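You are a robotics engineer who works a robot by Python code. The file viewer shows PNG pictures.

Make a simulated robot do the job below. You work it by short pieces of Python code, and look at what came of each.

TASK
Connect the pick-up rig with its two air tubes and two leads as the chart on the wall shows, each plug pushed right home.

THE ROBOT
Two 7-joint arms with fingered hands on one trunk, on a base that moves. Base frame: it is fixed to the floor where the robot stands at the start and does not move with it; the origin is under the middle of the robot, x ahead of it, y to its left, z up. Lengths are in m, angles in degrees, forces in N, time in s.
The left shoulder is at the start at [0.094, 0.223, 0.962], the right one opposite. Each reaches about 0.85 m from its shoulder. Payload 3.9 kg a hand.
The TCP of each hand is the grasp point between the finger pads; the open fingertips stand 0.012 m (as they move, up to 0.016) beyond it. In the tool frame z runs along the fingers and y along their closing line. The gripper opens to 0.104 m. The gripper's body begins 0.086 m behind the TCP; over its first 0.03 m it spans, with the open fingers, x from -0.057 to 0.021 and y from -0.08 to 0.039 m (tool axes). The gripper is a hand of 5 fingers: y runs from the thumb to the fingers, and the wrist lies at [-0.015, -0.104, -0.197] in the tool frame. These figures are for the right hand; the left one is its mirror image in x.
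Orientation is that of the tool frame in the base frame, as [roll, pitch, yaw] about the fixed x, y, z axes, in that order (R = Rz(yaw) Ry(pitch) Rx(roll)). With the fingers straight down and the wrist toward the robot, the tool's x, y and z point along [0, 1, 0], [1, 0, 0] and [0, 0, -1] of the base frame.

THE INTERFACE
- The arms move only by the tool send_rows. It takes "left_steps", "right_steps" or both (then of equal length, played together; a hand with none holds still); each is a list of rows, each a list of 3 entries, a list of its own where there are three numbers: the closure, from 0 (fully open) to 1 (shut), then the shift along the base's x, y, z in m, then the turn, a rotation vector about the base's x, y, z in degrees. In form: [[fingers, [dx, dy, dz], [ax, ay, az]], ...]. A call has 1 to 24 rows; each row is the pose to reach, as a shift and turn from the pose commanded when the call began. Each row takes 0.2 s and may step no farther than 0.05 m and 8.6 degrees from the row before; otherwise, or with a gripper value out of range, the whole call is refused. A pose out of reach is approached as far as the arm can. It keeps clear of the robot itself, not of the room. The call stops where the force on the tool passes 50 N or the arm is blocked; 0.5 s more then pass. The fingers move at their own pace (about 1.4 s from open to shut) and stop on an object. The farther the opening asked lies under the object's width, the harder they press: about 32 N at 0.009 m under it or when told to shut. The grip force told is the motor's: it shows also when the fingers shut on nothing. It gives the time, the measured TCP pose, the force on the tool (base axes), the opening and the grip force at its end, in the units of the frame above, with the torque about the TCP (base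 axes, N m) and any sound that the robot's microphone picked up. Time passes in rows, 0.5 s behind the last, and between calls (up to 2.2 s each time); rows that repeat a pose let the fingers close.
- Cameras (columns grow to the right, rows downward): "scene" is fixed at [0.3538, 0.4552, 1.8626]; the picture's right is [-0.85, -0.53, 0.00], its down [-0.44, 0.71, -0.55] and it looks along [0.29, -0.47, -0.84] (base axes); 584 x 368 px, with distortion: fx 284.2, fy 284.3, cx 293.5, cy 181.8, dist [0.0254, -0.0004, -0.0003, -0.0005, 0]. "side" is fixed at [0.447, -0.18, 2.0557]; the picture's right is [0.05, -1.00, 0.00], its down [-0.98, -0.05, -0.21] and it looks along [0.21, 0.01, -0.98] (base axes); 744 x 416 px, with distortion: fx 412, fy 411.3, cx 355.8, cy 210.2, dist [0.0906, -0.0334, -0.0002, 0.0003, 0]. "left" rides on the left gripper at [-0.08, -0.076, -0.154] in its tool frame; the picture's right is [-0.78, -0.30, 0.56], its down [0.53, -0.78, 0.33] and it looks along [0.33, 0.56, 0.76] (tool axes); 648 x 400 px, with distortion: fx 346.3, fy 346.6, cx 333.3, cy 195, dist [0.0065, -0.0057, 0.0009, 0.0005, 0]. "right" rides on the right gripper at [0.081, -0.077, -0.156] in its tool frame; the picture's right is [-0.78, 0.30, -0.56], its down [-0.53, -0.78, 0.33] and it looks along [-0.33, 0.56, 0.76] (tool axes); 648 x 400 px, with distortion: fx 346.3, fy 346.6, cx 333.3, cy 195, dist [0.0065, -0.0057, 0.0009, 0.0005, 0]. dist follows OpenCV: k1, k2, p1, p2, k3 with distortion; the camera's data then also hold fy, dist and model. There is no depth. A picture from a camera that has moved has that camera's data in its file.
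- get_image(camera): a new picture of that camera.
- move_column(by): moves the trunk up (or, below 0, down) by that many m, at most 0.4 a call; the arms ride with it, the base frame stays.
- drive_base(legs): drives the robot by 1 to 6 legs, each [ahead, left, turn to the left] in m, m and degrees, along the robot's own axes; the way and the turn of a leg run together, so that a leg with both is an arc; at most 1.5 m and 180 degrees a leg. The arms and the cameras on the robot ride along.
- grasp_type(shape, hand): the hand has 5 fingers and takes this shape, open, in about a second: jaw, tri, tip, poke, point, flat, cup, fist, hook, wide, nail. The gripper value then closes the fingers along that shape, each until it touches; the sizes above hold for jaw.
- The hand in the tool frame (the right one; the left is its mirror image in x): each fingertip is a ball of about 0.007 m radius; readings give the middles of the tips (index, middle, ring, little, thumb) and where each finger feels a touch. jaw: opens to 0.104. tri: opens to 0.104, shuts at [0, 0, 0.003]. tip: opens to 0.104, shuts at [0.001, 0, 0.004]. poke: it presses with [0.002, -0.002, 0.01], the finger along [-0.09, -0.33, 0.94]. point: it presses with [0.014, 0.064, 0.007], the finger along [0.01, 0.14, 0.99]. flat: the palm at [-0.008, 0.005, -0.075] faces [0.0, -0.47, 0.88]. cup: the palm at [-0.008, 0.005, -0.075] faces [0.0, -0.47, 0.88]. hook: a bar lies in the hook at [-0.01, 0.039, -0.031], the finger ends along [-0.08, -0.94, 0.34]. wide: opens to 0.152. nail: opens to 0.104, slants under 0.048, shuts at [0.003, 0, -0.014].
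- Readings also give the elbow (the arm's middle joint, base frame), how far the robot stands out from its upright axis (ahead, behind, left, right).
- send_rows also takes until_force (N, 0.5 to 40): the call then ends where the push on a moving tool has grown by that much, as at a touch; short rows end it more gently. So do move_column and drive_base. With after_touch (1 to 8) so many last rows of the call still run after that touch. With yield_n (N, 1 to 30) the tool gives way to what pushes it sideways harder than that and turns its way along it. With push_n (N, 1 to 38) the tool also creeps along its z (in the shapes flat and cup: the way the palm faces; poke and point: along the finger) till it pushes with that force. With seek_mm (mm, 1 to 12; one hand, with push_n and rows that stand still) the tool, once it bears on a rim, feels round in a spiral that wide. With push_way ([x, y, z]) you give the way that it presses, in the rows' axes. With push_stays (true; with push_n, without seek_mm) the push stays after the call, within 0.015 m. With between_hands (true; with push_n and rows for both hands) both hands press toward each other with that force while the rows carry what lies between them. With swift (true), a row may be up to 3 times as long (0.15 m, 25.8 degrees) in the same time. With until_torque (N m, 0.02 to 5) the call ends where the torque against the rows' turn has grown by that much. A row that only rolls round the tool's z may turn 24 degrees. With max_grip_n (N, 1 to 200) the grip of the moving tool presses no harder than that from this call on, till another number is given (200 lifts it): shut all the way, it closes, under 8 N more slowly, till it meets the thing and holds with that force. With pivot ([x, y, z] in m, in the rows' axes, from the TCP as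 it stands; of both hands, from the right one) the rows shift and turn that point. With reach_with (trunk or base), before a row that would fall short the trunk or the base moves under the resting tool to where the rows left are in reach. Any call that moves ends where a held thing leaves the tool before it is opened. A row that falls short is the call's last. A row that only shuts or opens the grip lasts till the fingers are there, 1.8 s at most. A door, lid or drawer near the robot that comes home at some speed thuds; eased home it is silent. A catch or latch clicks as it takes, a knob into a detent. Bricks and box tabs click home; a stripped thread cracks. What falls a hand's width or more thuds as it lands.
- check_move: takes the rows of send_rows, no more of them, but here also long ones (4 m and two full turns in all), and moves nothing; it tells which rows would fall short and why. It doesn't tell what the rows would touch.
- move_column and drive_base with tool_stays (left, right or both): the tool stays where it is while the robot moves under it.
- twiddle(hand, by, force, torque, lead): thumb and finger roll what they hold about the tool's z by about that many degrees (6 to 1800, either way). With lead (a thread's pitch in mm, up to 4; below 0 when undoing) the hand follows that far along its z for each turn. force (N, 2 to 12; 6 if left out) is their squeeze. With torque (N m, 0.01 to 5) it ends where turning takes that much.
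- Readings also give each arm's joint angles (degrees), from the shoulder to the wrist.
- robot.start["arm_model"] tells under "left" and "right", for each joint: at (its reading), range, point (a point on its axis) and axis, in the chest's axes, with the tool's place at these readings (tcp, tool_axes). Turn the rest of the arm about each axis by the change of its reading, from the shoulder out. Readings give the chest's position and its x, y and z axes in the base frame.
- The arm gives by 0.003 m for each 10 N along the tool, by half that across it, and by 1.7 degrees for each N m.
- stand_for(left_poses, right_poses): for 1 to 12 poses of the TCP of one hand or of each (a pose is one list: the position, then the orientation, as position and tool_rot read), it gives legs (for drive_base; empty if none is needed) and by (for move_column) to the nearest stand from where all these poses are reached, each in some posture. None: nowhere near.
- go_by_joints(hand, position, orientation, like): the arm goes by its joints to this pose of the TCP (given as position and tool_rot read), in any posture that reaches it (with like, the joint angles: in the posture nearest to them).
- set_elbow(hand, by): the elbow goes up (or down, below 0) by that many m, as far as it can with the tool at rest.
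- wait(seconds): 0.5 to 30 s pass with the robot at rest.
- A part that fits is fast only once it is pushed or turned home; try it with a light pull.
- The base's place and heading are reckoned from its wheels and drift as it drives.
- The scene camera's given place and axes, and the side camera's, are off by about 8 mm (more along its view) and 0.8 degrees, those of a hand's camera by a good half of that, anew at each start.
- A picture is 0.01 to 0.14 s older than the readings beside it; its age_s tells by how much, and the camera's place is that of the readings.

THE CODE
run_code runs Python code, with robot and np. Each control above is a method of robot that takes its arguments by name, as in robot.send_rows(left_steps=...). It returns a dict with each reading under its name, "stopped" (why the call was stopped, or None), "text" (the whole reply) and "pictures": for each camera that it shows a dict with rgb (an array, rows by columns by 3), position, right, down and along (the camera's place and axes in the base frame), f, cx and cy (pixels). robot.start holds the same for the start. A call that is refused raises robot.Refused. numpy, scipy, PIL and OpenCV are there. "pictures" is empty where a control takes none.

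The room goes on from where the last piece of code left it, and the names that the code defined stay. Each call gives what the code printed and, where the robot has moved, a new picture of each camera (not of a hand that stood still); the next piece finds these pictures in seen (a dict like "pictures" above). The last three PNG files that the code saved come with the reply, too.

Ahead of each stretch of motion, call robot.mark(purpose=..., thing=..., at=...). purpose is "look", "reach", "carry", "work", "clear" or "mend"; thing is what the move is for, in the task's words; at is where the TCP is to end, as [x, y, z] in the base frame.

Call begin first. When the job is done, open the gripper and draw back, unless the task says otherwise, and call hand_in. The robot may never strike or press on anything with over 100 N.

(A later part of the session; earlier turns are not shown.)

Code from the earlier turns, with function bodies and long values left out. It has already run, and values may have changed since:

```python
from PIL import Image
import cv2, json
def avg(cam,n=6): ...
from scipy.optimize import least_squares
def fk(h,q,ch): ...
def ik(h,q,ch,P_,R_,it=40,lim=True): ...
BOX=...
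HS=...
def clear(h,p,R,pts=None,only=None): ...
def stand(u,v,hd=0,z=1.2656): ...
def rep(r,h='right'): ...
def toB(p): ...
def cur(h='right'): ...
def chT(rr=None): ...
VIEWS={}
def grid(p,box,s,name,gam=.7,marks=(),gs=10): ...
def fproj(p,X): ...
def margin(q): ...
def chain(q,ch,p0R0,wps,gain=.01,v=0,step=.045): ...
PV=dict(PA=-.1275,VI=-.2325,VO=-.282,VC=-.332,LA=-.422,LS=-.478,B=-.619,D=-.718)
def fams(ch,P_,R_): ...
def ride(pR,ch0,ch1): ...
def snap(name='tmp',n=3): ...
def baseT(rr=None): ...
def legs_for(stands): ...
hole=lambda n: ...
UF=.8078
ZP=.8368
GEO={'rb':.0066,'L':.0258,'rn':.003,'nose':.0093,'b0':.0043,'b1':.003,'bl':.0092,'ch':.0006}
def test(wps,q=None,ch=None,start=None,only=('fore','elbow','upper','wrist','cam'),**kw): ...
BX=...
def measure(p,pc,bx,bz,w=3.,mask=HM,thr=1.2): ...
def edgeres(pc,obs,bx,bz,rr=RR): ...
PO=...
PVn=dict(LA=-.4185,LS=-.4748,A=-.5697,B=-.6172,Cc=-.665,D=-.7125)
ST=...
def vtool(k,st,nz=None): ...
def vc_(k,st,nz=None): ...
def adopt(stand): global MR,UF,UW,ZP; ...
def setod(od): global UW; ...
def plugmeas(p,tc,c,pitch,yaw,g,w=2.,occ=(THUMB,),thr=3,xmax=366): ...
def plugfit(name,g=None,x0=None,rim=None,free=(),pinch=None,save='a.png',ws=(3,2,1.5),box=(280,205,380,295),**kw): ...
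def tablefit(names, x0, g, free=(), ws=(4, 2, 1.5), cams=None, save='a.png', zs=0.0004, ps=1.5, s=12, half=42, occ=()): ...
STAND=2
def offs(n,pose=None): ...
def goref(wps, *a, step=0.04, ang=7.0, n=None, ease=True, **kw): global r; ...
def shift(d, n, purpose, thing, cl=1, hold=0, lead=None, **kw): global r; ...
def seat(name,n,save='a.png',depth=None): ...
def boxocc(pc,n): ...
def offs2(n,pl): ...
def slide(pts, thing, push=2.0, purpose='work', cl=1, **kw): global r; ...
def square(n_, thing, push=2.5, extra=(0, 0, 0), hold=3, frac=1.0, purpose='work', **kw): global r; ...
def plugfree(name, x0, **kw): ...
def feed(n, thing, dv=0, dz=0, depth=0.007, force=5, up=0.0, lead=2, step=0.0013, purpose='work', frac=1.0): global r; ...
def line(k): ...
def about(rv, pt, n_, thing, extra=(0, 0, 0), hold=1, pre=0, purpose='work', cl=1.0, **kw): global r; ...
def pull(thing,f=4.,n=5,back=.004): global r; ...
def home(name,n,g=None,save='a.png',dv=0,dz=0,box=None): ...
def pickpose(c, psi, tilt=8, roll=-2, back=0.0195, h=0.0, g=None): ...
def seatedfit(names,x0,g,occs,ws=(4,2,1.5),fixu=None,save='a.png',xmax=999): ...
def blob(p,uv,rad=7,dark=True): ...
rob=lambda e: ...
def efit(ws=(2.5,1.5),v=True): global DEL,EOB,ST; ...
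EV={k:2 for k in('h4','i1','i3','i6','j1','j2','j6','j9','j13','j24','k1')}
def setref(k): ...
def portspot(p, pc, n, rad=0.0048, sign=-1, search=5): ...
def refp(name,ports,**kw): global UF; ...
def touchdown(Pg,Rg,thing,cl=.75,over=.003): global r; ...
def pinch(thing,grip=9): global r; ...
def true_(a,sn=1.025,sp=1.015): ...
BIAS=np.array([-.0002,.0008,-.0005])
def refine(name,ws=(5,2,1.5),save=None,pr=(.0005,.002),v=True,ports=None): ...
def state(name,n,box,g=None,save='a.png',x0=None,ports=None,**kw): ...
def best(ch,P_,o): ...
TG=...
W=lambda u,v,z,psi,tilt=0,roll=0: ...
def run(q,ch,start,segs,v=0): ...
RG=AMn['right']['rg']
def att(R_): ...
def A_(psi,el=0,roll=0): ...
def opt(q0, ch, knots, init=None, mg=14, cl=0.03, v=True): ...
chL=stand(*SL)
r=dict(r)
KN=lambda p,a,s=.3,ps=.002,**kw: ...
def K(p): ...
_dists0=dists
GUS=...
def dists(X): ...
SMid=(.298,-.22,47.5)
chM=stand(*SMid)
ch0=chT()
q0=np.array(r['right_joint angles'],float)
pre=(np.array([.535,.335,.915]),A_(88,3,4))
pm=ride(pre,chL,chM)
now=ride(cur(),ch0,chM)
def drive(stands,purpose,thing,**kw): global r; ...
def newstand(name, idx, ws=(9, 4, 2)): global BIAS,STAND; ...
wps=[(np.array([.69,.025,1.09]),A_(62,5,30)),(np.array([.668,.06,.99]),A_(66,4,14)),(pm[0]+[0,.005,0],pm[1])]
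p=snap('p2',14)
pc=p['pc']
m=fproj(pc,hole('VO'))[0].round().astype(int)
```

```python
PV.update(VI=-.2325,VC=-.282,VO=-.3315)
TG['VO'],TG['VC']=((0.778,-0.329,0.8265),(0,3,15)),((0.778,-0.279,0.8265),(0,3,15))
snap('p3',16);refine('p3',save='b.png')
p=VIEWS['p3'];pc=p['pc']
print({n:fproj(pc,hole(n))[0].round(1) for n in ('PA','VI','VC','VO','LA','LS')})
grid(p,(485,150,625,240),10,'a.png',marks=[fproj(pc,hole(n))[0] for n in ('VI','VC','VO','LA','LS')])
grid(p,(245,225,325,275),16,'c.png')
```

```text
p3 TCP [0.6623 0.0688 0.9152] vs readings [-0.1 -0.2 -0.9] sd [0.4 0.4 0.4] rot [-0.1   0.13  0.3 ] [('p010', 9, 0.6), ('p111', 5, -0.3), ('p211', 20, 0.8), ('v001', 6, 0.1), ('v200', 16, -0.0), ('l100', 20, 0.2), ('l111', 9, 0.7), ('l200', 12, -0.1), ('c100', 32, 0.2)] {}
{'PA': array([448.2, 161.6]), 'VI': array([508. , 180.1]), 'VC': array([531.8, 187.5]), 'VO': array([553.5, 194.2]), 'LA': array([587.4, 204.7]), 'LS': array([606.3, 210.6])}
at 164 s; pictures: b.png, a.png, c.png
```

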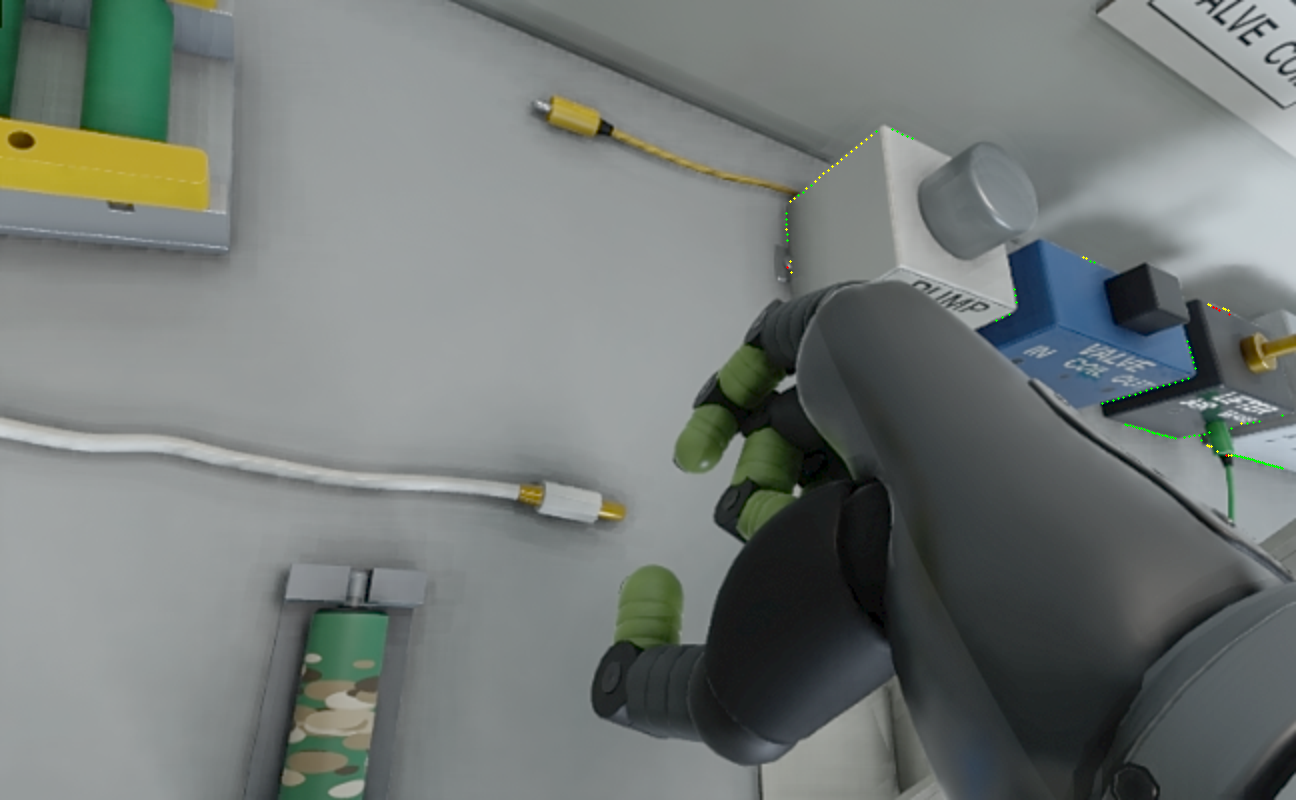

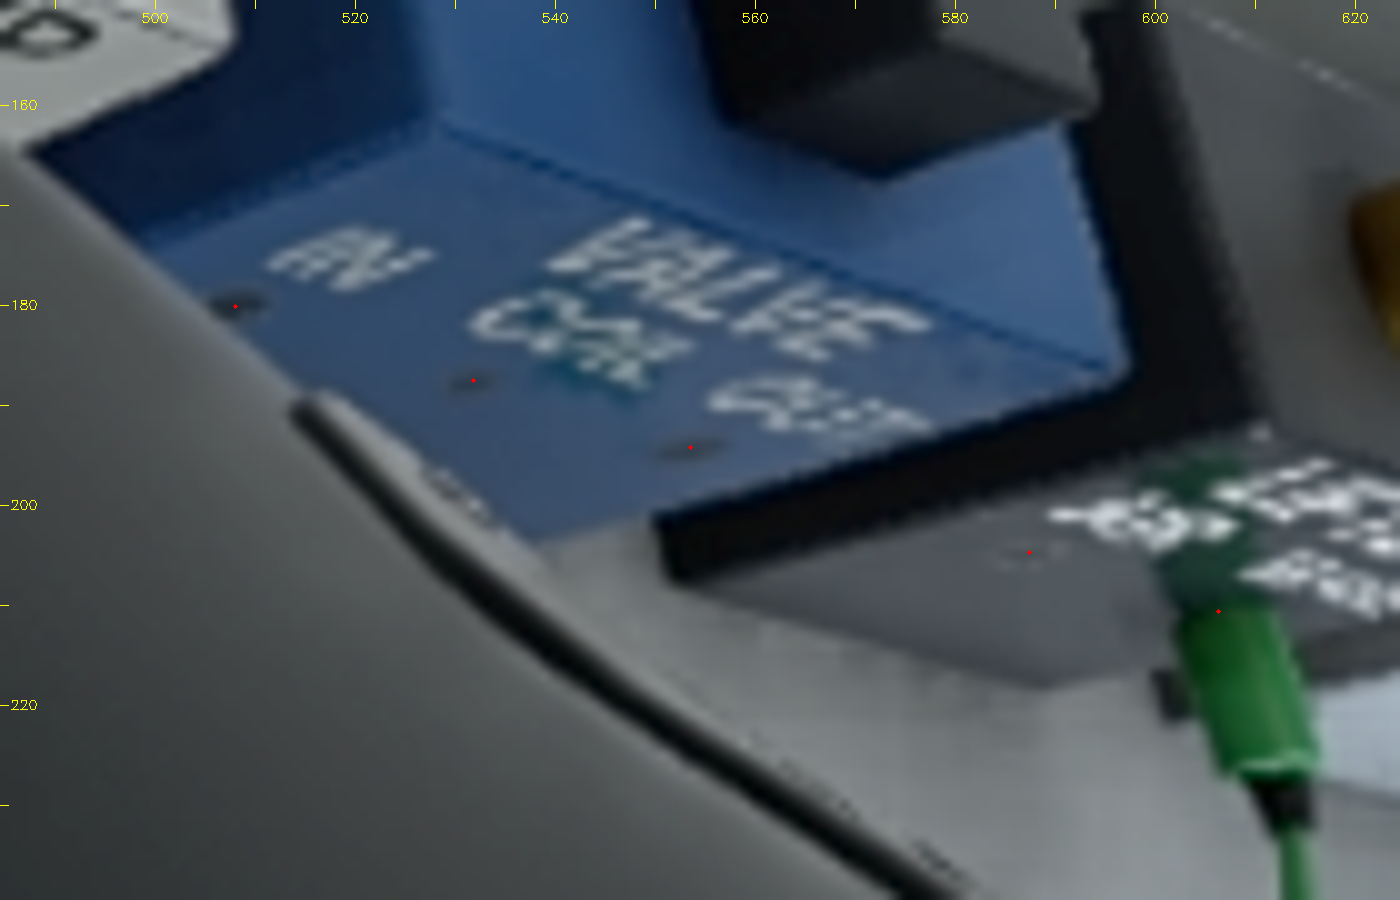

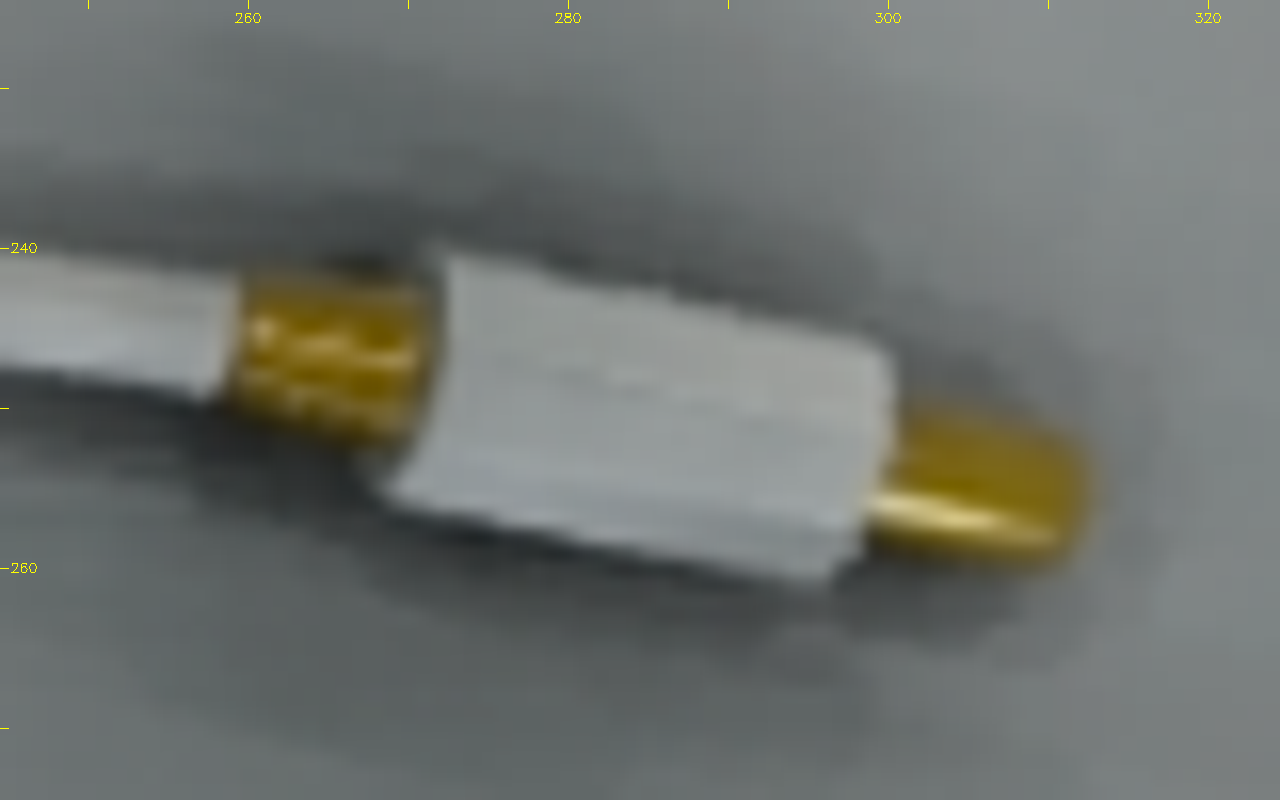

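```python
import copy
ST_old=copy.deepcopy(ST);EV_old=dict(EV);PO_old=copy.deepcopy(PO)
p=VIEWS['p3'];pc=p['pc']
sp={n:portspot(p,pc,n,rad=.006 if n!='VC' else .0048,search=2) for n in ('VI','VC','VO')};print(sp)
ims=[]
for k in ('m4','p1'):
    ims.append(cv2.resize((255*(VIEWS[k]['rgb']/255.)**.7).astype(np.uint8),None,fx=2,fy=2,interpolation=cv2.INTER_CUBIC))
Image.fromarray(ims[0]).save('b.png');Image.fromarray(ims[1]).save('c.png')
g0=dict(GEO,rb=.007,rn=.0038,nose=.011,b0=.0045,b1=.0035,bl=.0096,ch=.0005)
cW,psW,GT=tablefit(['p3'],(.69,.040,-95),g0,free=('rb','L','rn','nose','b0','b1','bl'),cams=[pc],ws=(5,3,2,1.5))
```

```text
{'VI': array([508.039 , 180.1251]), 'VC': array([531.6684, 187.8812]), 'VO': array([553.7953, 194.586 ])}
['p3'] front [0.6904 0.0396 0.8066] pitch -0.1 psi -93.1 {'rb': 0.00664, 'L': 0.02219, 'rn': 0.0031, 'nose': 0.01408, 'b0': -0.00221, 'b1': 0.0021, 'bl': 0.01254} rms 0.79
at 164 s; pictures: b.png, c.png, a.png
```

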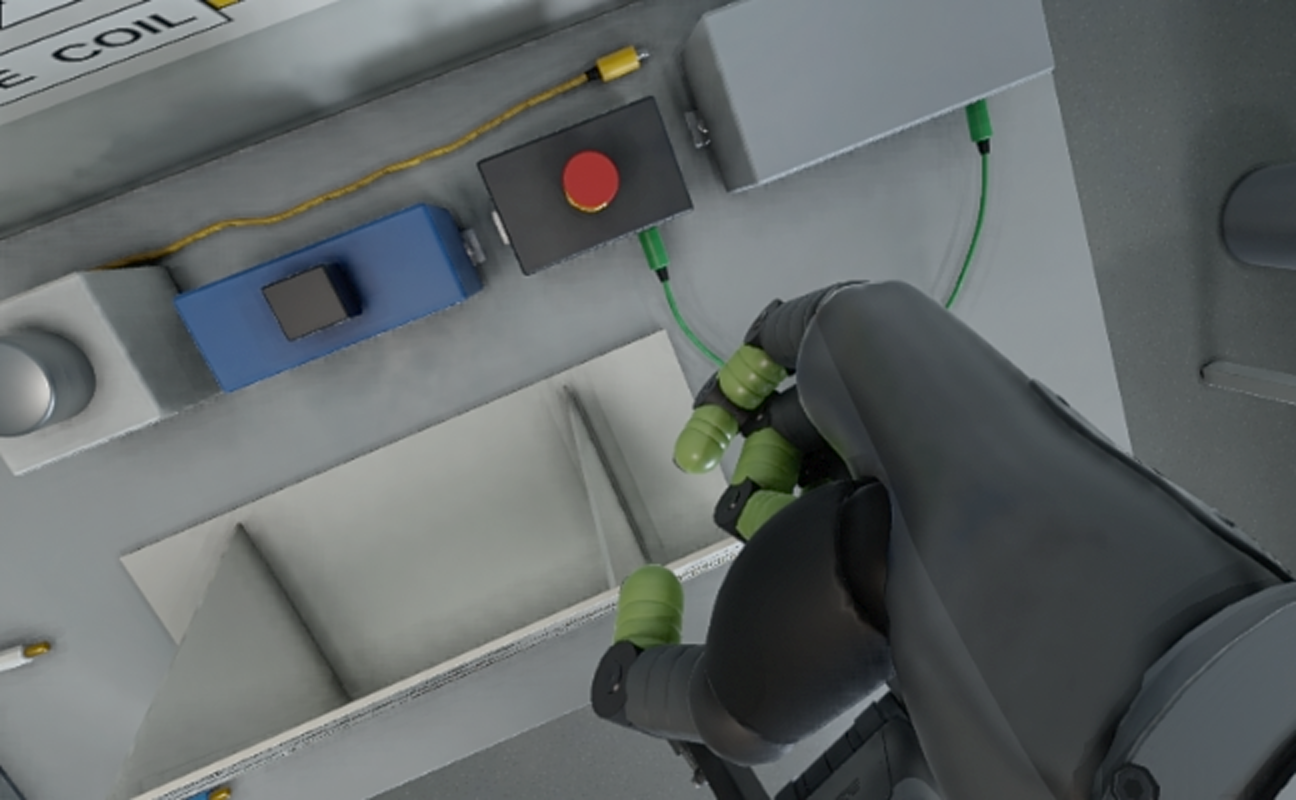

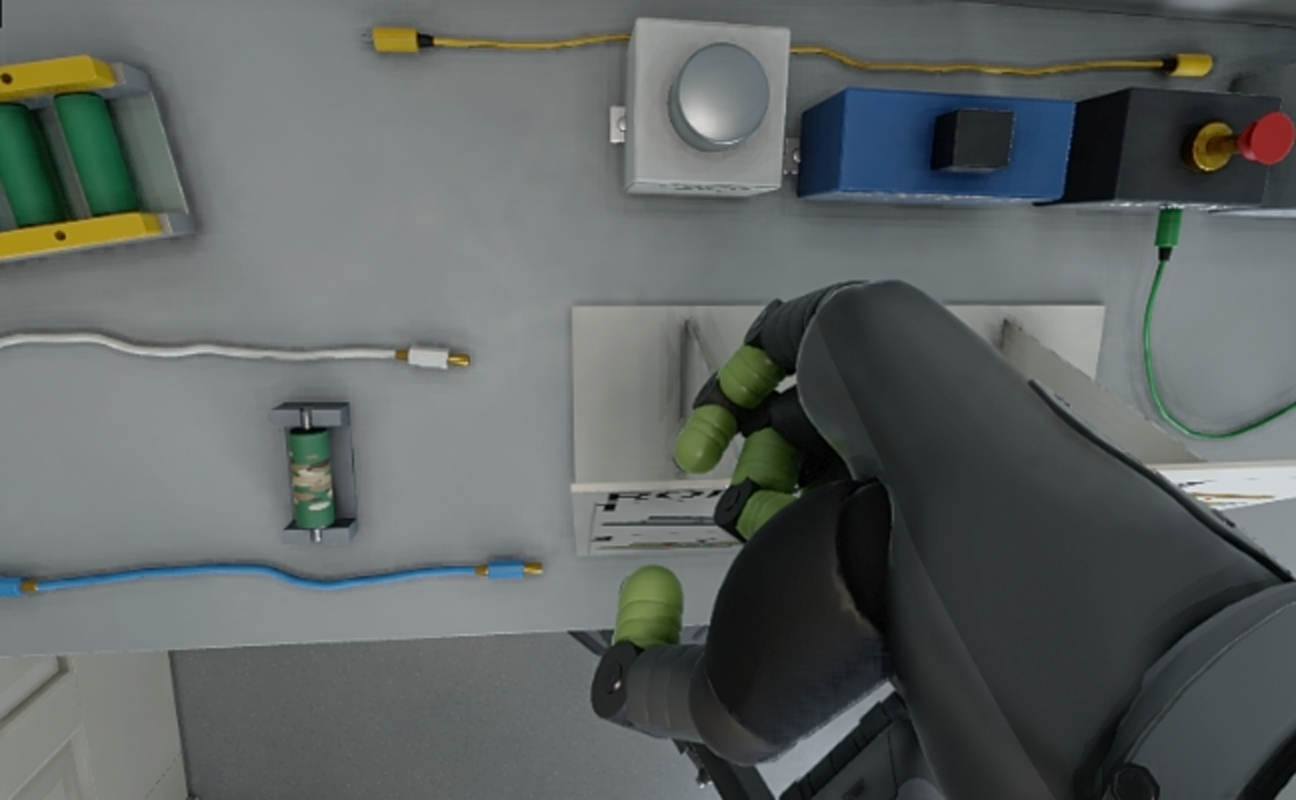

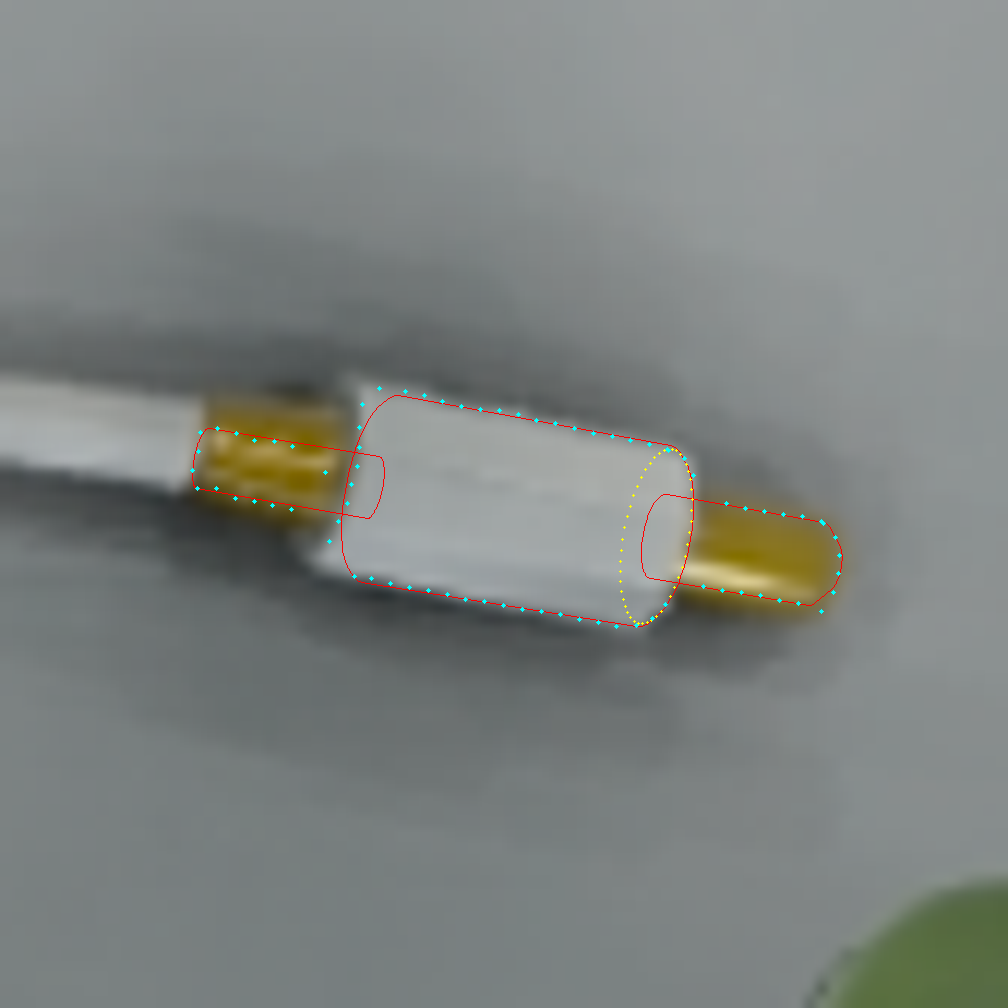

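```python
print({k:ST['nz'].get(k) for k in ('m4','p1','p3')}, VIEWS['p1']['r']['time'],VIEWS['m4']['r']['time'],VIEWS['p3']['r']['time'],VIEWS['p1']['r']['chest position'],VIEWS['m4']['r']['chest position'],VIEWS['p3']['r']['chest position'],VIEWS['k1']['r']['chest position'])
```

```text
{'m4': array([-0.    ,  0.0005, -0.0005, -0.0022,  0.0001, -0.0008]), 'p1': array([-0.0001,  0.0002, -0.0003, -0.0014, -0.0002, -0.0004]), 'p3': array([-0.0001,  0.0001, -0.0007, -0.0018,  0.0017,  0.0054])} 160.6 158.5 163.6 [0.2954, -0.219, 1.2641] [0.3153, -0.3944, 1.2636] [0.2947, -0.218, 1.2588] [0.3139, -0.3951, 1.2651]
at 164 s; pictures: none, as the robot has not moved
```

```python
EV.update(m4=2,p1=3,p3=3);PO['p3']=sp
for n in sp: ST['pv'][n]=PV[n];PVn[n]=PV[n]
BX['pump']=[.8074,.8963,-.172,-.083];BX['valve']=[.8074,.8655,-.357,-.207]
import time;t0=time.time();efit(ws=(2.5,1.5));print(time.time()-t0)
```

```text
m [ 0.0003 -0.0003 -0.     -0.     -0.0006  0.0018] [0.0004 0.0004 0.0005 0.0008 0.0012 0.0017] delta 0.0004 (0.0001)
bx {'pump': [0.8073, 0.8966, -0.172, -0.0825], 'valve': [0.8073, 0.8665, -0.3573, -0.2074], 'lifter': [0.8073, 0.8761, -0.5016, -0.3922], 'ctrl': [0.8073, 0.9062, -0.739, -0.5416]} bz [0.7996 0.8843] [0.0005 0.0005] rr 0.0027 zp 0.8395 0.0006
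{'LA': -0.4192, 'LS': -0.4748, 'A': -0.5693, 'B': -0.617, 'Cc': -0.6644, 'D': -0.7117, 'VI': -0.2324, 'VC': -0.2816, 'VO': -0.332} {2: array([-0.    , -0.0022,  0.003 ]), 3: array([ 0.0007, -0.0035, -0.0017])}
h4 [-0.0005 -0.0002  0.0004 -0.0004 -0.0001 -0.0006] [('l000', -0.0), ('l100', 0.2), ('l111', -0.1), ('l201', -0.2), ('l210', -0.1), ('c001', 0.0), ('c010', -0.6), ('c100', -0.1), ('c200', 0.0), ('c211', 0.2)] {'LS': [-0.3, -0.1], 'LA': [-0.0, 0.0], 'A': [-0.2, -0.2], 'B': [0.3, -0.2], 'Cc': [0.2, -0.1], 'D': [0.0, 0.0]}
i1 [-0.0004 -0.0005 -0.0004  0.0003  0.0007  0.001 ] [('l001', -0.0), ('l111', -0.0), ('c010', 0.2), ('c101', 0.2), ('c201', 0.2)] {}
i3 [-0.0002  0.0001 -0.0002  0.0011 -0.0019 -0.0005] [('l001', 0.1), ('l110', 0.5), ('l210', 0.0), ('l211', -0.1), ('c010', 0.0), ('c101', 0.1), ('c201', 0.4)] {}
i6 [-0.0001  0.0006 -0.0005  0.0007  0.0019 -0.001 ] [('l001', 0.2), ('c010', -0.1), ('c101', -0.0), ('c201', 0.5)] {}
j1 [-0.0001 -0.0007 -0.0001 -0.0001  0.001   0.0015] [('v100', -0.0), ('l000', 0.1), ('l100', -0.1), ('l201', 0.3), ('l210', -0.0), ('c011', -0.0), ('c100', 0.0), ('c201', -0.0)] {'LS': [0.1, -0.0], 'A': [-0.1, -0.1], 'LA': [0.1, 0.1]}
j2 [-0.      0.0002  0.0003  0.      0.0002 -0.0022] [('l000', -0.1), ('l101', 0.1), ('l111', 0.1), ('l200', -0.1), ('l210', -0.1), ('c010', -0.4), ('c101', -0.1), ('c201', 0.1)] {}
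j6 [-0.0003  0.0004 -0.0002  0.     -0.0005  0.0005] [('l000', -0.0), ('l111', -0.1), ('l200', -0.0), ('l210', 0.1), ('c010', -0.3), ('c101', -0.1), ('c201', -0.1)] {}
j9 [ 0.0005 -0.0004  0.0007 -0.0002 -0.0015  0.0004] [('l000', -0.1), ('l110', 0.3), ('l200', 0.1), ('l211', -0.1), ('c010', 0.3), ('c101', -0.0), ('c201', -0.1)] {}
j13 [-0.0007  0.0006  0.0006 -0.0006 -0.0016  0.0003] [('l000', -0.1), ('l110', 0.3), ('l200', 0.1), ('l211', -0.1), ('c010', -0.5), ('c101', -0.1), ('c201', -0.1)] {}
j24 [ 0.0001 -0.0004  0.0001  0.0002 -0.0005  0.0003] [('l000', 0.0), ('l111', -0.0), ('l200', 0.1), ('l210', -0.7), ('c010', -0.1), ('c101', -0.0), ('c201', -0.2), ('c211', 0.0)] {}
k1 [ 0.0012  0.0002 -0.0003 -0.0009  0.0003  0.0001] [('l000', 0.1), ('l210', 0.2), ('c011', -0.0), ('c100', 0.0), ('c201', 0.2)] {'A': [0.1, 0.1], 'B': [0.0, 0.1], 'Cc': [-0.1, 0.0]}
m4 [ 0.0003 -0.0001 -0.0002 -0.0008  0.0003 -0.0012] [('p101', 0.0), ('p111', 0.2), ('p200', -0.6), ('p210', -0.2), ('v000', 0.3), ('v011', -0.0), ('v101', 0.2), ('v111', -0.0), ('v200', -0.1), ('v210', -0.0), ('l001', -0.0), ('l011', -0.0), ('l101', -1.1), ('l111', -0.1), ('c010', -0.8), ('c101', 0.7), ('c201', 1.0), ('c211', -0.1)] {}
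p1 [ 0.     -0.      0.0004 -0.0014  0.0002 -0.0015] [('p010', -0.7), ('p100', -0.0), ('p200', -0.0), ('p211', -0.3), ('v001', -0.0), ('v010', 0.0), ('v100', 0.1), ('v111', 0.0), ('v200', 0.0), ('v211', -0.0), ('l100', -1.0), ('l111', 0.1), ('l200', 0.8), ('l211', 0.0), ('c100', -1.4), ('c211', 1.5)] {}
p3 [-0.      0.     -0.0006 -0.0008  0.0017  0.0014] [('p010', 0.2), ('p111', -0.1), ('p211', 0.2), ('v001', -0.0), ('v111', 0.1), ('v200', 0.0), ('l100', 0.0), ('l111', 0.7), ('l200', 0.1), ('c100', 0.0)] {'VI': [-0.1, 0.2], 'VC': [0.0, -0.1], 'VO': [-0.0, 0.0]}
86.29008626937866
at 164 s; pictures: none, as the robot has not moved
```

```python
adopt(3);PV.update(VI=-.2324,VC=-.2820,VO=-.3321,PA=-.1272,B=-.6170)
print(np.round(baseT(),3),UF,ZP)
ch=chT()
for k in ('VO','VC','LA','B','VI','PA','wR','yL','right','left'):
    print(k,TG[k],best(ch,*TG[k]))
for k in ('j2','j9','j13','j24','k4','k6','k8'):
    P_,R_=vtool(k,ST) if k in EV else VIEWS[k]['ref'];print(k,P_.round(4),att(R_))
print(HS.round(3))
```

```text
[ 0.299 -0.222 46.898] 0.8072614347059982 0.839474044463747
VO ((0.778, -0.329, 0.8265), (0, 3, 15)) ['q3 -138..-35 best [80, 76, -124, 116, -116, 75, 7] c0.022 m23']
VC ((0.778, -0.279, 0.8265), (0, 3, 15)) ['q3 -142..-54 best [79, 68, -120, 113, -112, 77, 11] c0.024 m26']
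LA ((0.778, -0.418, 0.8265), (0, 3, 5)) ['q3 -136..-20 best [74, 84, -122, 117, -120, 81, 2] c0.020 m24']
B ((0.778, -0.615, 0.8265), (0, 6, 12)) ['q3 -136..-48 best [65, 113, -125, 109, -130, 51, -20] c0.057 m22']
VI ((0.778, -0.228, 0.8265), (0, 3, 12)) ['q3 -137..-65 best [83, 56, -124, 106, -104, 79, 14] c0.025 m23']
PA ((0.778, -0.125, 0.8265), (0, 3, 8)) ['q3 -137..-76 best [84, 35, -124, 88, -91, 81, 12] c0.026 m22']
wR ((0.69, 0.06, 0.793), (-90, 3, -2)) ['q3 -141..-134 best [73, 3, -135, 26, -20, 79, 53] c0.006 m12']
yL ((0.8945, 0.058, 0.793), (90, 3, -5)) ['q3 -136..-100 best [75, 18, -122, 57, -133, 58, -61] c0.034 m24']
right ((0.74, -0.6, 0.793), (-90, 3, -2)) ['q3 -141..-20 best [56, 93, -122, 78, -55, 66, 10] c0.052 m25']
left ((0.8, 0, 0.793), (60, 3, -2)) []
j2 [ 0.774  -0.4695  0.8266] [-2, 4, 40]
j9 [ 0.7603 -0.4684  0.8285] [2, -14, 41]
j13 [ 0.7758 -0.4692  0.8325] [2, -8, 42]
j24 [ 0.7923 -0.4667  0.834 ] [-8, 0, 41]
k4 [ 0.7366 -0.7093  0.8244] [-3, 4, 12]
k6 [ 0.782  -0.7085  0.8251] [-3, 8, 12]
k8 [ 0.7855 -0.709   0.8264] [-3, 8, 12]
[[ 0.008  0.032 -0.03   0.01 ]
 [-0.011  0.02  -0.026  0.01 ]
 [-0.028  0.02  -0.028  0.01 ]
 [-0.044  0.018 -0.034  0.01 ]
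 [ 0.009  0.033 -0.06   0.011]
 [-0.046  0.025 -0.06   0.012]
 [ 0.002 -0.042 -0.03   0.011]
 [ 0.    -0.052 -0.065  0.017]
 [ 0.    -0.055 -0.095  0.022]
 [-0.002  0.    -0.09   0.024]
 [-0.034  0.    -0.09   0.024]
 [-0.002 -0.03  -0.115  0.025]
 [-0.032 -0.03  -0.115  0.025]
 [-0.015 -0.055 -0.135  0.035]
 [-0.015 -0.075 -0.16   0.035]
 [ 0.081 -0.08  -0.16   0.028]
 [ 0.045 -0.075 -0.158  0.015]]
at 164 s; pictures: none, as the robot has not moved
```

```python
print(RG)
def best2(ch,P_,R_):
    out=[]
    for f in fams(ch,np.array(P_),R_):
        ok=[t for t in f if margin(t[0]).min()>2]
        if ok:
            b=max(ok,key=lambda t:min(t[2],.03)*1000+min(margin(t[0]).min(),20)*.5);p,R,pts,_=fk('right',b[0],ch)
            out.append((b[0].round(0).astype(int).tolist(),clear('right',p,R,pts,only=('fore','elbow','upper','wrist','cam')),round(margin(b[0]).min()),pts[3].round(2).tolist()))
    return out
for psi in (-93,-85):
  for tilt in (0,3,6):
    for roll in (-6,-2,3):
        Pg,Rg=pickpose(cW,psi,tilt,roll);print(psi,tilt,roll,Pg.round(3),best2(ch,Pg,Rg))
```

```text
[[ -66.  170.]
 [ -23.  147.]
 [-147.  147.]
 [   2.  144.]
 [-164.  164.]
 [-115.  115.]
 [-172.  172.]]
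-93 0 -6 [0.689 0.063 0.793] [([71, 5, -127, 26, -21, 79, 52], (0.001, 'elbow', 'sheet'), 20, [0.69, -0.15, 1.14])]
-93 0 -2 [0.69  0.063 0.793] [([75, 7, -133, 35, -19, 71, 54], (0.022, 'elbow', 'sheet'), 14, [0.7, -0.15, 1.16])]
-93 0 3 [0.692 0.063 0.793] [([76, 10, -126, 43, -32, 66, 61], (0.029, 'fore', 'sheet'), 21, [0.71, -0.17, 1.17])]
-93 3 -6 [0.689 0.062 0.793] [([67, -1, -134, 12, -16, 87, 51], (-0.021, 'elbow', 'sheet'), 10, [0.66, -0.14, 1.12])]
-93 3 -2 [0.69  0.062 0.793] [([72, 5, -127, 28, -26, 77, 57], (0.006, 'elbow', 'sheet'), 20, [0.69, -0.15, 1.15])]
-93 3 3 [0.692 0.062 0.793] [([75, 7, -126, 38, -32, 70, 62], (0.023, 'fore', 'sheet'), 21, [0.7, -0.16, 1.16])]
-93 6 -6 [0.689 0.061 0.793] []
-93 6 -2 [0.69  0.061 0.793] [([70, 0, -135, 17, -19, 83, 55], (-0.01, 'elbow', 'sheet'), 12, [0.66, -0.13, 1.13])]
-93 6 3 [0.691 0.061 0.793] [([73, 4, -127, 32, -32, 75, 63], (0.012, 'elbow', 'sheet'), 20, [0.69, -0.15, 1.15])]
-85 0 -6 [0.686 0.062 0.793] [([66, -4, -143, 7, -9, 91, 43], (-0.028, 'elbow', 'sheet'), 4, [0.65, -0.13, 1.11]), ([66, -3, -138, 7, -14, 91, 43], (-0.029, 'elbow', 'sheet'), 5, [0.65, -0.13, 1.11]), ([66, -3, -131, 7, -21, 91, 43], (-0.029, 'elbow', 'sheet'), 5, [0.65, -0.13, 1.11])]
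-85 0 -2 [0.687 0.062 0.793] [([72, 4, -129, 28, -27, 79, 49], (0.005, 'elbow', 'sheet'), 18, [0.68, -0.14, 1.15])]
-85 0 3 [0.688 0.063 0.793] [([75, 7, -128, 39, -33, 71, 55], (0.021, 'fore', 'sheet'), 19, [0.7, -0.15, 1.16])]
-85 3 -6 [0.686 0.062 0.793] []
-85 3 -2 [0.687 0.062 0.793] [([69, 0, -129, 18, -27, 85, 49], (-0.011, 'elbow', 'sheet'), 16, [0.66, -0.13, 1.13])]
-85 3 3 [0.688 0.062 0.793] [([74, 4, -128, 33, -33, 75, 56], (0.012, 'fore', 'sheet'), 19, [0.69, -0.14, 1.16])]
-85 6 -6 [0.686 0.061 0.793] []
-85 6 -2 [0.687 0.061 0.793] []
-85 6 3 [0.688 0.061 0.793] [([72, 1, -128, 26, -33, 80, 56], (0.0, 'elbow', 'sheet'), 19, [0.67, -0.13, 1.15])]
at 164 s; pictures: none, as the robot has not moved
```

```python
ch=chT();q0=np.array(r['right_joint angles']);print('shoulder',fk('right',q0,ch)[2][1].round(3),fk('right',q0,ch)[2][0].round(3))
Pg,Rg=pickpose(cW,-93,1.5,1);print(Pg,att(Rg))
for wps in ([(Pg+[0,0,.02],Rg)],
            [((.68,.05,.93),A_(0,2,12)),(Pg+[0,0,.06],A_(-75,2,4)),(Pg+[0,0,.02],Rg)],
            [((.70,.05,.96),A_(20,2,15)),((.70,.05,.93),A_(-40,2,10)),(Pg+[0,0,.02],Rg)]):
    print(chain(q0,ch,cur(),wps,v=3))
```

```text
shoulder [ 0.469 -0.365  1.259] [ 0.419 -0.317  1.259]
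[0.691  0.0623 0.7929] [-93, 1, 1]
   0 [0.66 0.07 0.91] [  81.   11. -104.   87. -116.  102.  -27.] [ 0.72 -0.16  1.2 ] (0.055, 'fore', 'sheet')
   3 [0.67 0.07 0.9 ] [  77.    7. -100.   75. -109.  107.  -13.] [ 0.7  -0.15  1.18] (0.041, 'fore', 'sheet')
   6 [0.67 0.07 0.88] [  74.    4.  -96.   62. -103.  109.   -1.] [ 0.69 -0.14  1.17] (0.027, 'elbow', 'sheet')
   9 [0.68 0.07 0.87] [ 71.   2. -92.  49. -97. 109.  12.] [ 0.67 -0.13  1.15] (0.013, 'elbow', 'sheet')
   12 [0.68 0.06 0.85] [ 69.   1. -87.  38. -92. 106.  24.] [ 0.67 -0.13  1.14] (-0.0, 'elbow', 'sheet')
   15 [0.68 0.06 0.84] [ 67.   2. -83.  33. -87. 102.  39.] [ 0.67 -0.14  1.13] (-0.01, 'elbow', 'sheet')
   18 [0.69 0.06 0.82] [ 64.   7. -78.  36. -83.  94.  57.] [ 0.69 -0.17  1.12] (-0.017, 'elbow', 'sheet')
   21 [0.69 0.06 0.81] [ 60.  13. -75.  43. -80.  85.  73.] [ 0.7 -0.2  1.1] (-0.021, 'elbow', 'sheet')
(array([ 60.2384,  13.2879, -74.9215,  42.6969, -80.2299,  84.5625,  72.5528]), (-0.021, 'elbow', 'sheet'), 6, np.float64(0.0))
   0 [0.66 0.07 0.92] [  81.   12. -103.   89. -116.  102.  -27.] [ 0.72 -0.17  1.21] (0.058, 'fore', 'sheet')
   3 [0.67 0.06 0.93] [  79.   13.  -98.   84. -108.  107.  -10.] [ 0.73 -0.17  1.2 ] (0.057, 'fore', 'sheet')
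   6 [0.68 0.05 0.93] [  77.   14.  -93.   78. -101.  109.    6.] [ 0.73 -0.18  1.19] (0.054, 'fore', 'sheet')
   9 [0.68 0.05 0.93] [ 75.  14. -88.  72. -95. 108.  22.] [ 0.73 -0.18  1.18] (0.051, 'fore', 'sheet')
   12 [0.69 0.05 0.92] [ 73.  12. -85.  62. -90. 107.  37.] [ 0.72 -0.17  1.17] (0.042, 'elbow', 'sheet')
   15 [0.69 0.06 0.89] [ 70.  11. -82.  52. -86. 102.  50.] [ 0.71 -0.17  1.15] (0.023, 'elbow', 'sheet')
   18 [0.69 0.06 0.85] [ 66.  11. -79.  45. -82.  94.  64.] [ 0.71 -0.18  1.13] (0.002, 'elbow', 'sheet')
   21 [0.69 0.06 0.81] [ 61.  13. -76.  43. -79.  84.  72.] [ 0.71 -0.2   1.1 ] (-0.02, 'elbow', 'sheet')
(array([ 60.5242,  13.3616, -75.7577,  42.6986, -79.4636,  84.256 ,  72.4986]), (-0.02, 'elbow', 'sheet'), 6, np.float64(0.0))
   0 [0.67 0.07 0.92] [  82.   13. -103.   89. -116.  102.  -27.] [ 0.73 -0.17  1.21] (0.06, 'fore', 'sheet')
   3 [0.69 0.05 0.95] [  82.   17.  -96.   86. -107.  106.  -14.] [ 0.74 -0.19  1.21] (0.074, 'fore', 'sheet')
   6 [0.7  0.05 0.96] [ 80.  19. -91.  82. -99. 107.   2.] [ 0.75 -0.2   1.21] (0.08, 'fore', 'sheet')
   9 [0.7  0.05 0.95] [ 78.  17. -88.  73. -93. 109.  20.] [ 0.74 -0.19  1.2 ] (0.075, 'fore', 'sheet')
   12 [0.7  0.05 0.94] [ 76.  15. -85.  66. -88. 107.  38.] [ 0.73 -0.18  1.18] (0.061, 'elbow', 'sheet')
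   15 [0.7  0.05 0.92] [ 72.  15. -82.  59. -84. 102.  53.] [ 0.73 -0.19  1.16] (0.044, 'elbow', 'sheet')
   18 [0.7  0.06 0.87] [ 67.  15. -79.  51. -81.  93.  65.] [ 0.72 -0.19  1.13] (0.013, 'elbow', 'sheet')
   21 [0.69 0.06 0.81] [ 61.  13. -77.  43. -78.  84.  72.] [ 0.71 -0.2   1.11] (-0.018, 'elbow', 'sheet')
(array([ 61.0281,  13.4803, -77.2252,  42.7004, -78.1181,  83.7208,  72.3928]), (-0.018, 'elbow', 'sheet'), 6, np.float64(0.0))
at 164 s; pictures: none, as the robot has not moved
```

```python
def jsim(q0,q1,ch,n=10):
    for t in np.linspace(0,1,n+1):
        q=q0+(q1-q0)*t;p,R,pts,_=fk('right',q,ch);print('  ',p.round(3),att(R),pts[3].round(2),clear('right',p,R,pts,only=('fore','elbow','upper','wrist','cam')),clear('right',p,R,pts))
for h_ in (.06,.03):
    fs_=fams(ch,Pg+[0,0,h_],Rg)
    for t in fs_[0]:
        if t[0][2]<-100:print(h_,t[0].round(0),round(t[2],3),fk('right',t[0],ch)[2][3].round(3))
q1,e=ik('right',np.array([77,11,-130,46,-26,66,58.]),ch,Pg+[0,0,.05],Rg);print(q1.round(1),e)
jsim(q0,q1,ch)
print(chain(q1,ch,(Pg+[0,0,.05],Rg),[(Pg,Rg)],v=1,step=.01))
```

```text
0.06 [  89.    7. -145.   51.  -10.   66.   57.] 0.063 [ 0.716 -0.149  1.237]
0.06 [  87.   10. -139.   51.  -17.   66.   60.] 0.062 [ 0.722 -0.158  1.23 ]
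0.06 [  86.   11. -133.   51.  -23.   67.   63.] 0.061 [ 0.727 -0.166  1.221]
0.06 [  84.   13. -127.   51.  -30.   68.   65.] 0.059 [ 0.731 -0.173  1.211]
0.06 [  81.   15. -120.   51.  -37.   70.   68.] 0.057 [ 0.734 -0.18   1.2  ]
0.06 [  79.   16. -114.   51.  -43.   72.   70.] 0.055 [ 0.736 -0.187  1.189]
0.06 [  76.   17. -107.   51.  -49.   74.   72.] 0.053 [ 0.736 -0.193  1.178]
0.06 [  74.   17. -101.   51.  -56.   76.   74.] 0.046 [ 0.736 -0.198  1.165]
0.03 [  84.    6. -145.   45.   -9.   66.   55.] 0.045 [ 0.707 -0.145  1.209]
0.03 [  83.    8. -139.   45.  -16.   67.   58.] 0.044 [ 0.712 -0.152  1.203]
0.03 [  81.    9. -133.   45.  -23.   68.   60.] 0.044 [ 0.717 -0.16   1.195]
0.03 [  79.   11. -127.   45.  -30.   69.   63.] 0.043 [ 0.72  -0.167  1.187]
0.03 [  77.   12. -120.   45.  -37.   70.   65.] 0.042 [ 0.722 -0.173  1.177]
0.03 [  75.   13. -114.   45.  -43.   72.   67.] 0.04 [ 0.724 -0.179  1.168]
0.03 [  73.   14. -107.   45.  -50.   74.   69.] 0.032 [ 0.724 -0.185  1.157]
0.03 [  70.   15. -100.   45.  -56.   76.   70.] 0.023 [ 0.723 -0.19   1.147]
[  83.3   11.5 -130.5   49.2  -26.    67.7   62.9] 8.49078408459747e-05
   [0.661 0.068 0.917] [68, 3, 4] [ 0.73 -0.17  1.21] (0.058, 'fore', 'sheet') (0.044, 'hand', 'sheet')
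   [0.66  0.055 0.896] [54, 1, 8] [ 0.73 -0.17  1.21] (0.048, 'fore', 'sheet') (0.034, 'hand', 'sheet')
   [0.659 0.043 0.878] [40, -1, 10] [ 0.73 -0.17  1.21] (0.039, 'fore', 'sheet') (0.026, 'hand', 'sheet')
   [0.659 0.034 0.865] [25, -3, 11] [ 0.73 -0.17  1.21] (0.03, 'fore', 'sheet') (0.021, 'hand', 'sheet')
   [0.659 0.027 0.854] [9, -5, 11] [ 0.73 -0.17  1.21] (0.023, 'fore', 'sheet') (0.019, 'hand', 'sheet')
   [0.66  0.024 0.846] [-7, -6, 10] [ 0.73 -0.17  1.21] (0.02, 'fore', 'sheet') (0.02, 'fore', 'sheet')
   [0.662 0.024 0.841] [-24, -5, 8] [ 0.73 -0.17  1.21] (0.021, 'fore', 'sheet') (0.021, 'fore', 'sheet')
   [0.666 0.028 0.838] [-41, -4, 6] [ 0.73 -0.17  1.21] (0.026, 'fore', 'sheet') (0.026, 'fore', 'sheet')
   [0.671 0.035 0.837] [-59, -3, 4] [ 0.73 -0.17  1.21] (0.033, 'fore', 'sheet') (0.033, 'fore', 'sheet')
   [0.68  0.047 0.839] [-76, -1, 3] [ 0.73 -0.17  1.21] (0.043, 'fore', 'sheet') (0.029, 'hand', 'cradle')
   [0.691 0.062 0.843] [-93, 1, 1] [ 0.73 -0.17  1.21] (0.055, 'fore', 'sheet') (0.025, 'hand', 'cradle')
   0 [0.69 0.06 0.84] [  83.   11. -130.   48.  -26.   68.   63.] [ 0.72 -0.17  1.2 ] (0.053, 'fore', 'sheet')
   1 [0.69 0.06 0.83] [  81.   11. -130.   47.  -27.   68.   62.] [ 0.72 -0.16  1.2 ] (0.048, 'fore', 'sheet')
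   2 [0.69 0.06 0.82] [  80.   10. -129.   45.  -27.   68.   61.] [ 0.72 -0.16  1.19] (0.043, 'fore', 'sheet')
   3 [0.69 0.06 0.81] [  78.   10. -129.   43.  -27.   69.   61.] [ 0.71 -0.16  1.18] (0.038, 'fore', 'sheet')
   4 [0.69 0.06 0.8 ] [  77.    9. -129.   41.  -28.   69.   60.] [ 0.71 -0.16  1.17] (0.033, 'fore', 'sheet')
   5 [0.69 0.06 0.8 ] [  75.    8. -128.   38.  -28.   70.   59.] [ 0.71 -0.16  1.17] (0.027, 'elbow', 'sheet')
   6 [0.69 0.06 0.79] [  75.    8. -128.   37.  -29.   70.   59.] [ 0.7  -0.16  1.16] (0.023, 'elbow', 'sheet')
(array([  74.6905,    7.7701, -127.7832,   37.2776,  -28.503 ,   69.8999,   58.9666]), (0.023, 'elbow', 'sheet'), 17, np.float64(0.0))
at 164 s; pictures: none, as the robot has not moved
```

```python
q1,e=ik('right',np.array([88,14,-128,55,-28,66,66.]),ch,Pg+[0,0,.08],Rg);print(q1.round(1),e)
jsim(q0,q1,ch,6)
qg=chain(q1,ch,(Pg+[0,0,.08],Rg),[(Pg,Rg)],step=.01)[0];print(qg.round(0))
kn=[KN((.695,.065,.86),(-90,3,2),1,.003,near=True,cl=.02),KN((.72,.08,1.0),(-70,10,10),8,.01),KN((.76,.06,1.16),(-40,15,15),10,.01),KN((.80,-.05,1.26),(-20,15,15),10,.01),
    KN((.815,-.25,1.28),(-5,15,15),10,.01),KN((.81,-.45,1.27),(0,15,15),10,.01),KN((.775,-.60,1.19),(10,15,15),10,.01),
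    KN((.785,-.52,1.08),(10,8,15),8,.01),KN((.785,-.42,.98),(5,4,12),5,.005),KN((.765,-.34,.89),(0,2,8),1,.002,near=True,cl=.015),KN((.76,-.331,.8265),(0,2,8),.3,.002,near=True,cl=.015)]
W1,Q1=opt(qg,ch,kn)
print(chain(qg,ch,(Pg,Rg),W1,v=3))
```

```text
[  86.9   13.8 -128.7   54.2  -27.9   68.1   66.1] 2.4729476508607006e-06
   [0.661 0.068 0.917] [68, 3, 4] [ 0.73 -0.17  1.21] (0.058, 'fore', 'sheet') (0.044, 'hand', 'sheet')
   [0.661 0.049 0.89 ] [45, 1, 10] [ 0.73 -0.17  1.21] (0.046, 'fore', 'sheet') (0.029, 'hand', 'sheet')
   [0.662 0.035 0.872] [20, -3, 12] [ 0.73 -0.17  1.21] (0.035, 'fore', 'sheet') (0.02, 'hand', 'sheet')
   [0.664 0.028 0.862] [-7, -5, 11] [ 0.73 -0.17  1.22] (0.032, 'fore', 'sheet') (0.026, 'hand', 'sheet')
   [0.669 0.029 0.859] [-36, -4, 8] [ 0.73 -0.17  1.22] (0.038, 'fore', 'sheet') (0.038, 'fore', 'sheet')
   [0.677 0.041 0.862] [-64, -2, 5] [ 0.73 -0.17  1.23] (0.052, 'fore', 'sheet') (0.052, 'fore', 'sheet')
   [0.691 0.062 0.873] [-93, 2, 1] [ 0.73 -0.17  1.23] (0.052, 'cam', 'sheet') (0.052, 'cam', 'sheet')
[  74.    8. -126.   37.  -31.   70.   60.]
    [0.695 0.065 0.86 ] [-90, 3, 2] [82, 12, -121, 47, -37, 74, 66] el [ 0.73 -0.17  1.2 ] (0.039, 'hand', 'cradle')
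    [0.72  0.079 1.   ] [-69, 5, 12] [97, 10, -116, 54, -49, 90, 62] el [ 0.72 -0.16  1.29] (0.086, 'hand', 'sheet')
    [0.759 0.058 1.159] [-40, 7, 26] [114, 18, -109, 70, -63, 101, 45] el [ 0.73 -0.21  1.38] (0.11, 'cam', 'wall')
    [ 0.8   -0.049  1.256] [-18, 5, 42] [124, 48, -98, 97, -72, 102, 24] el [ 0.77 -0.38  1.39] (0.066, 'cam', 'wall')
    [ 0.818 -0.249  1.274] [-5, 18, 59] [103, 94, -59, 125, -79, 102, -10] el [ 0.7  -0.6   1.27] (0.074, 'cam', 'wall')
    [ 0.812 -0.451  1.265] [0, 28, 31] [75, 129, -39, 128, -83, 102, -40] el [ 0.53 -0.68  1.32] (0.114, 'cam', 'wall')
    [ 0.793 -0.591  1.181] [2, 5, 8] [64, 138, -58, 120, -94, 103, -60] el [ 0.5  -0.67  1.37] (0.056, 'cam', 'wall')
    [ 0.787 -0.519  1.08 ] [6, 3, 12] [65, 129, -71, 130, -99, 95, -45] el [ 0.55 -0.67  1.35] (0.061, 'cam', 'wall')
    [ 0.786 -0.42   0.98 ] [4, 1, 12] [61, 105, -80, 131, -106, 94, -19] el [ 0.66 -0.63  1.3 ] (0.035, 'hand', 'sheet')
    [ 0.765 -0.34   0.89 ] [0, 2, 8] [56, 81, -88, 124, -112, 97, 4] el [ 0.74 -0.54  1.22] (0.014, 'wrist', 'sheet')
    [ 0.762 -0.331  0.826] [0, 2, 8] [53, 74, -94, 116, -117, 90, 7] el [ 0.75 -0.51  1.19] (0.009, 'hand', 'gusset1')
   0 [0.69 0.06 0.82] [  78.   10. -126.   42.  -32.   71.   62.] [ 0.71 -0.16  1.18] (0.037, 'fore', 'sheet')
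   3 [0.71 0.07 0.95] [  94.    9. -126.   52.  -37.   81.   63.] [ 0.72 -0.15  1.27] (0.09, 'cam', 'sheet')
   6 [0.73 0.07 1.07] [ 109.   10. -125.   60.  -44.   90.   53.] [ 0.71 -0.17  1.35] (0.122, 'cam', 'wall')
   9 [0.76 0.05 1.17] [ 122.   17. -122.   72.  -53.   94.   38.] [ 0.71 -0.22  1.42] (0.107, 'cam', 'wall')
   12 [ 0.8  -0.04  1.25] [ 137.   41. -118.   94.  -62.   92.   22.] [ 0.74 -0.37  1.44] (0.07, 'cam', 'wall')
   15 [ 0.81 -0.16  1.27] [ 149.   70. -117.  116.  -74.   96.    9.] [ 0.74 -0.52  1.36] (0.069, 'cam', 'wall')
   18 [ 0.82 -0.29  1.27] [ 152.   96. -101.  125.  -82.  115.  -13.] [ 0.7  -0.59  1.24] (0.082, 'cam', 'wall')
   21 [ 0.81 -0.42  1.27] [ 90. 116. -43. 127. -85. 115. -34.] [ 0.6  -0.67  1.28] (0.108, 'cam', 'wall')
   24 [ 0.8  -0.55  1.23] [ 81. 131. -49. 121. -92. 114. -57.] [ 0.52 -0.69  1.3 ] (0.083, 'cam', 'wall')
   27 [ 0.79 -0.58  1.15] [  76.  133.  -65.  123. -100.  109.  -58.] [ 0.51 -0.68  1.32] (0.059, 'cam', 'wall')
   30 [ 0.79 -0.48  1.04] [  73.  121.  -80.  132. -104.   99.  -36.] [ 0.58 -0.67  1.31] (0.059, 'cam', 'wall')
   33 [ 0.78 -0.39  0.95] [  66.   97.  -88.  129. -109.   97.  -11.] [ 0.69 -0.6   1.27] (0.059, 'cam', 'wall')
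   36 [ 0.76 -0.33  0.85] [  56.   76.  -94.  119. -116.   91.    7.] [ 0.75 -0.52  1.2 ] (0.003, 'wrist', 'sheet')
   37 [ 0.76 -0.33  0.83] [  54.   74.  -95.  116. -117.   89.    7.] [ 0.75 -0.51  1.19] (0.01, 'wrist', 'sheet')
(array([  54.3935,   73.8087,  -95.2871,  115.9481, -117.1501,   89.1896,    7.1895]), (0.003, 'wrist', 'sheet'), 0, np.float64(0.0))
at 164 s; pictures: none, as the robot has not moved
```

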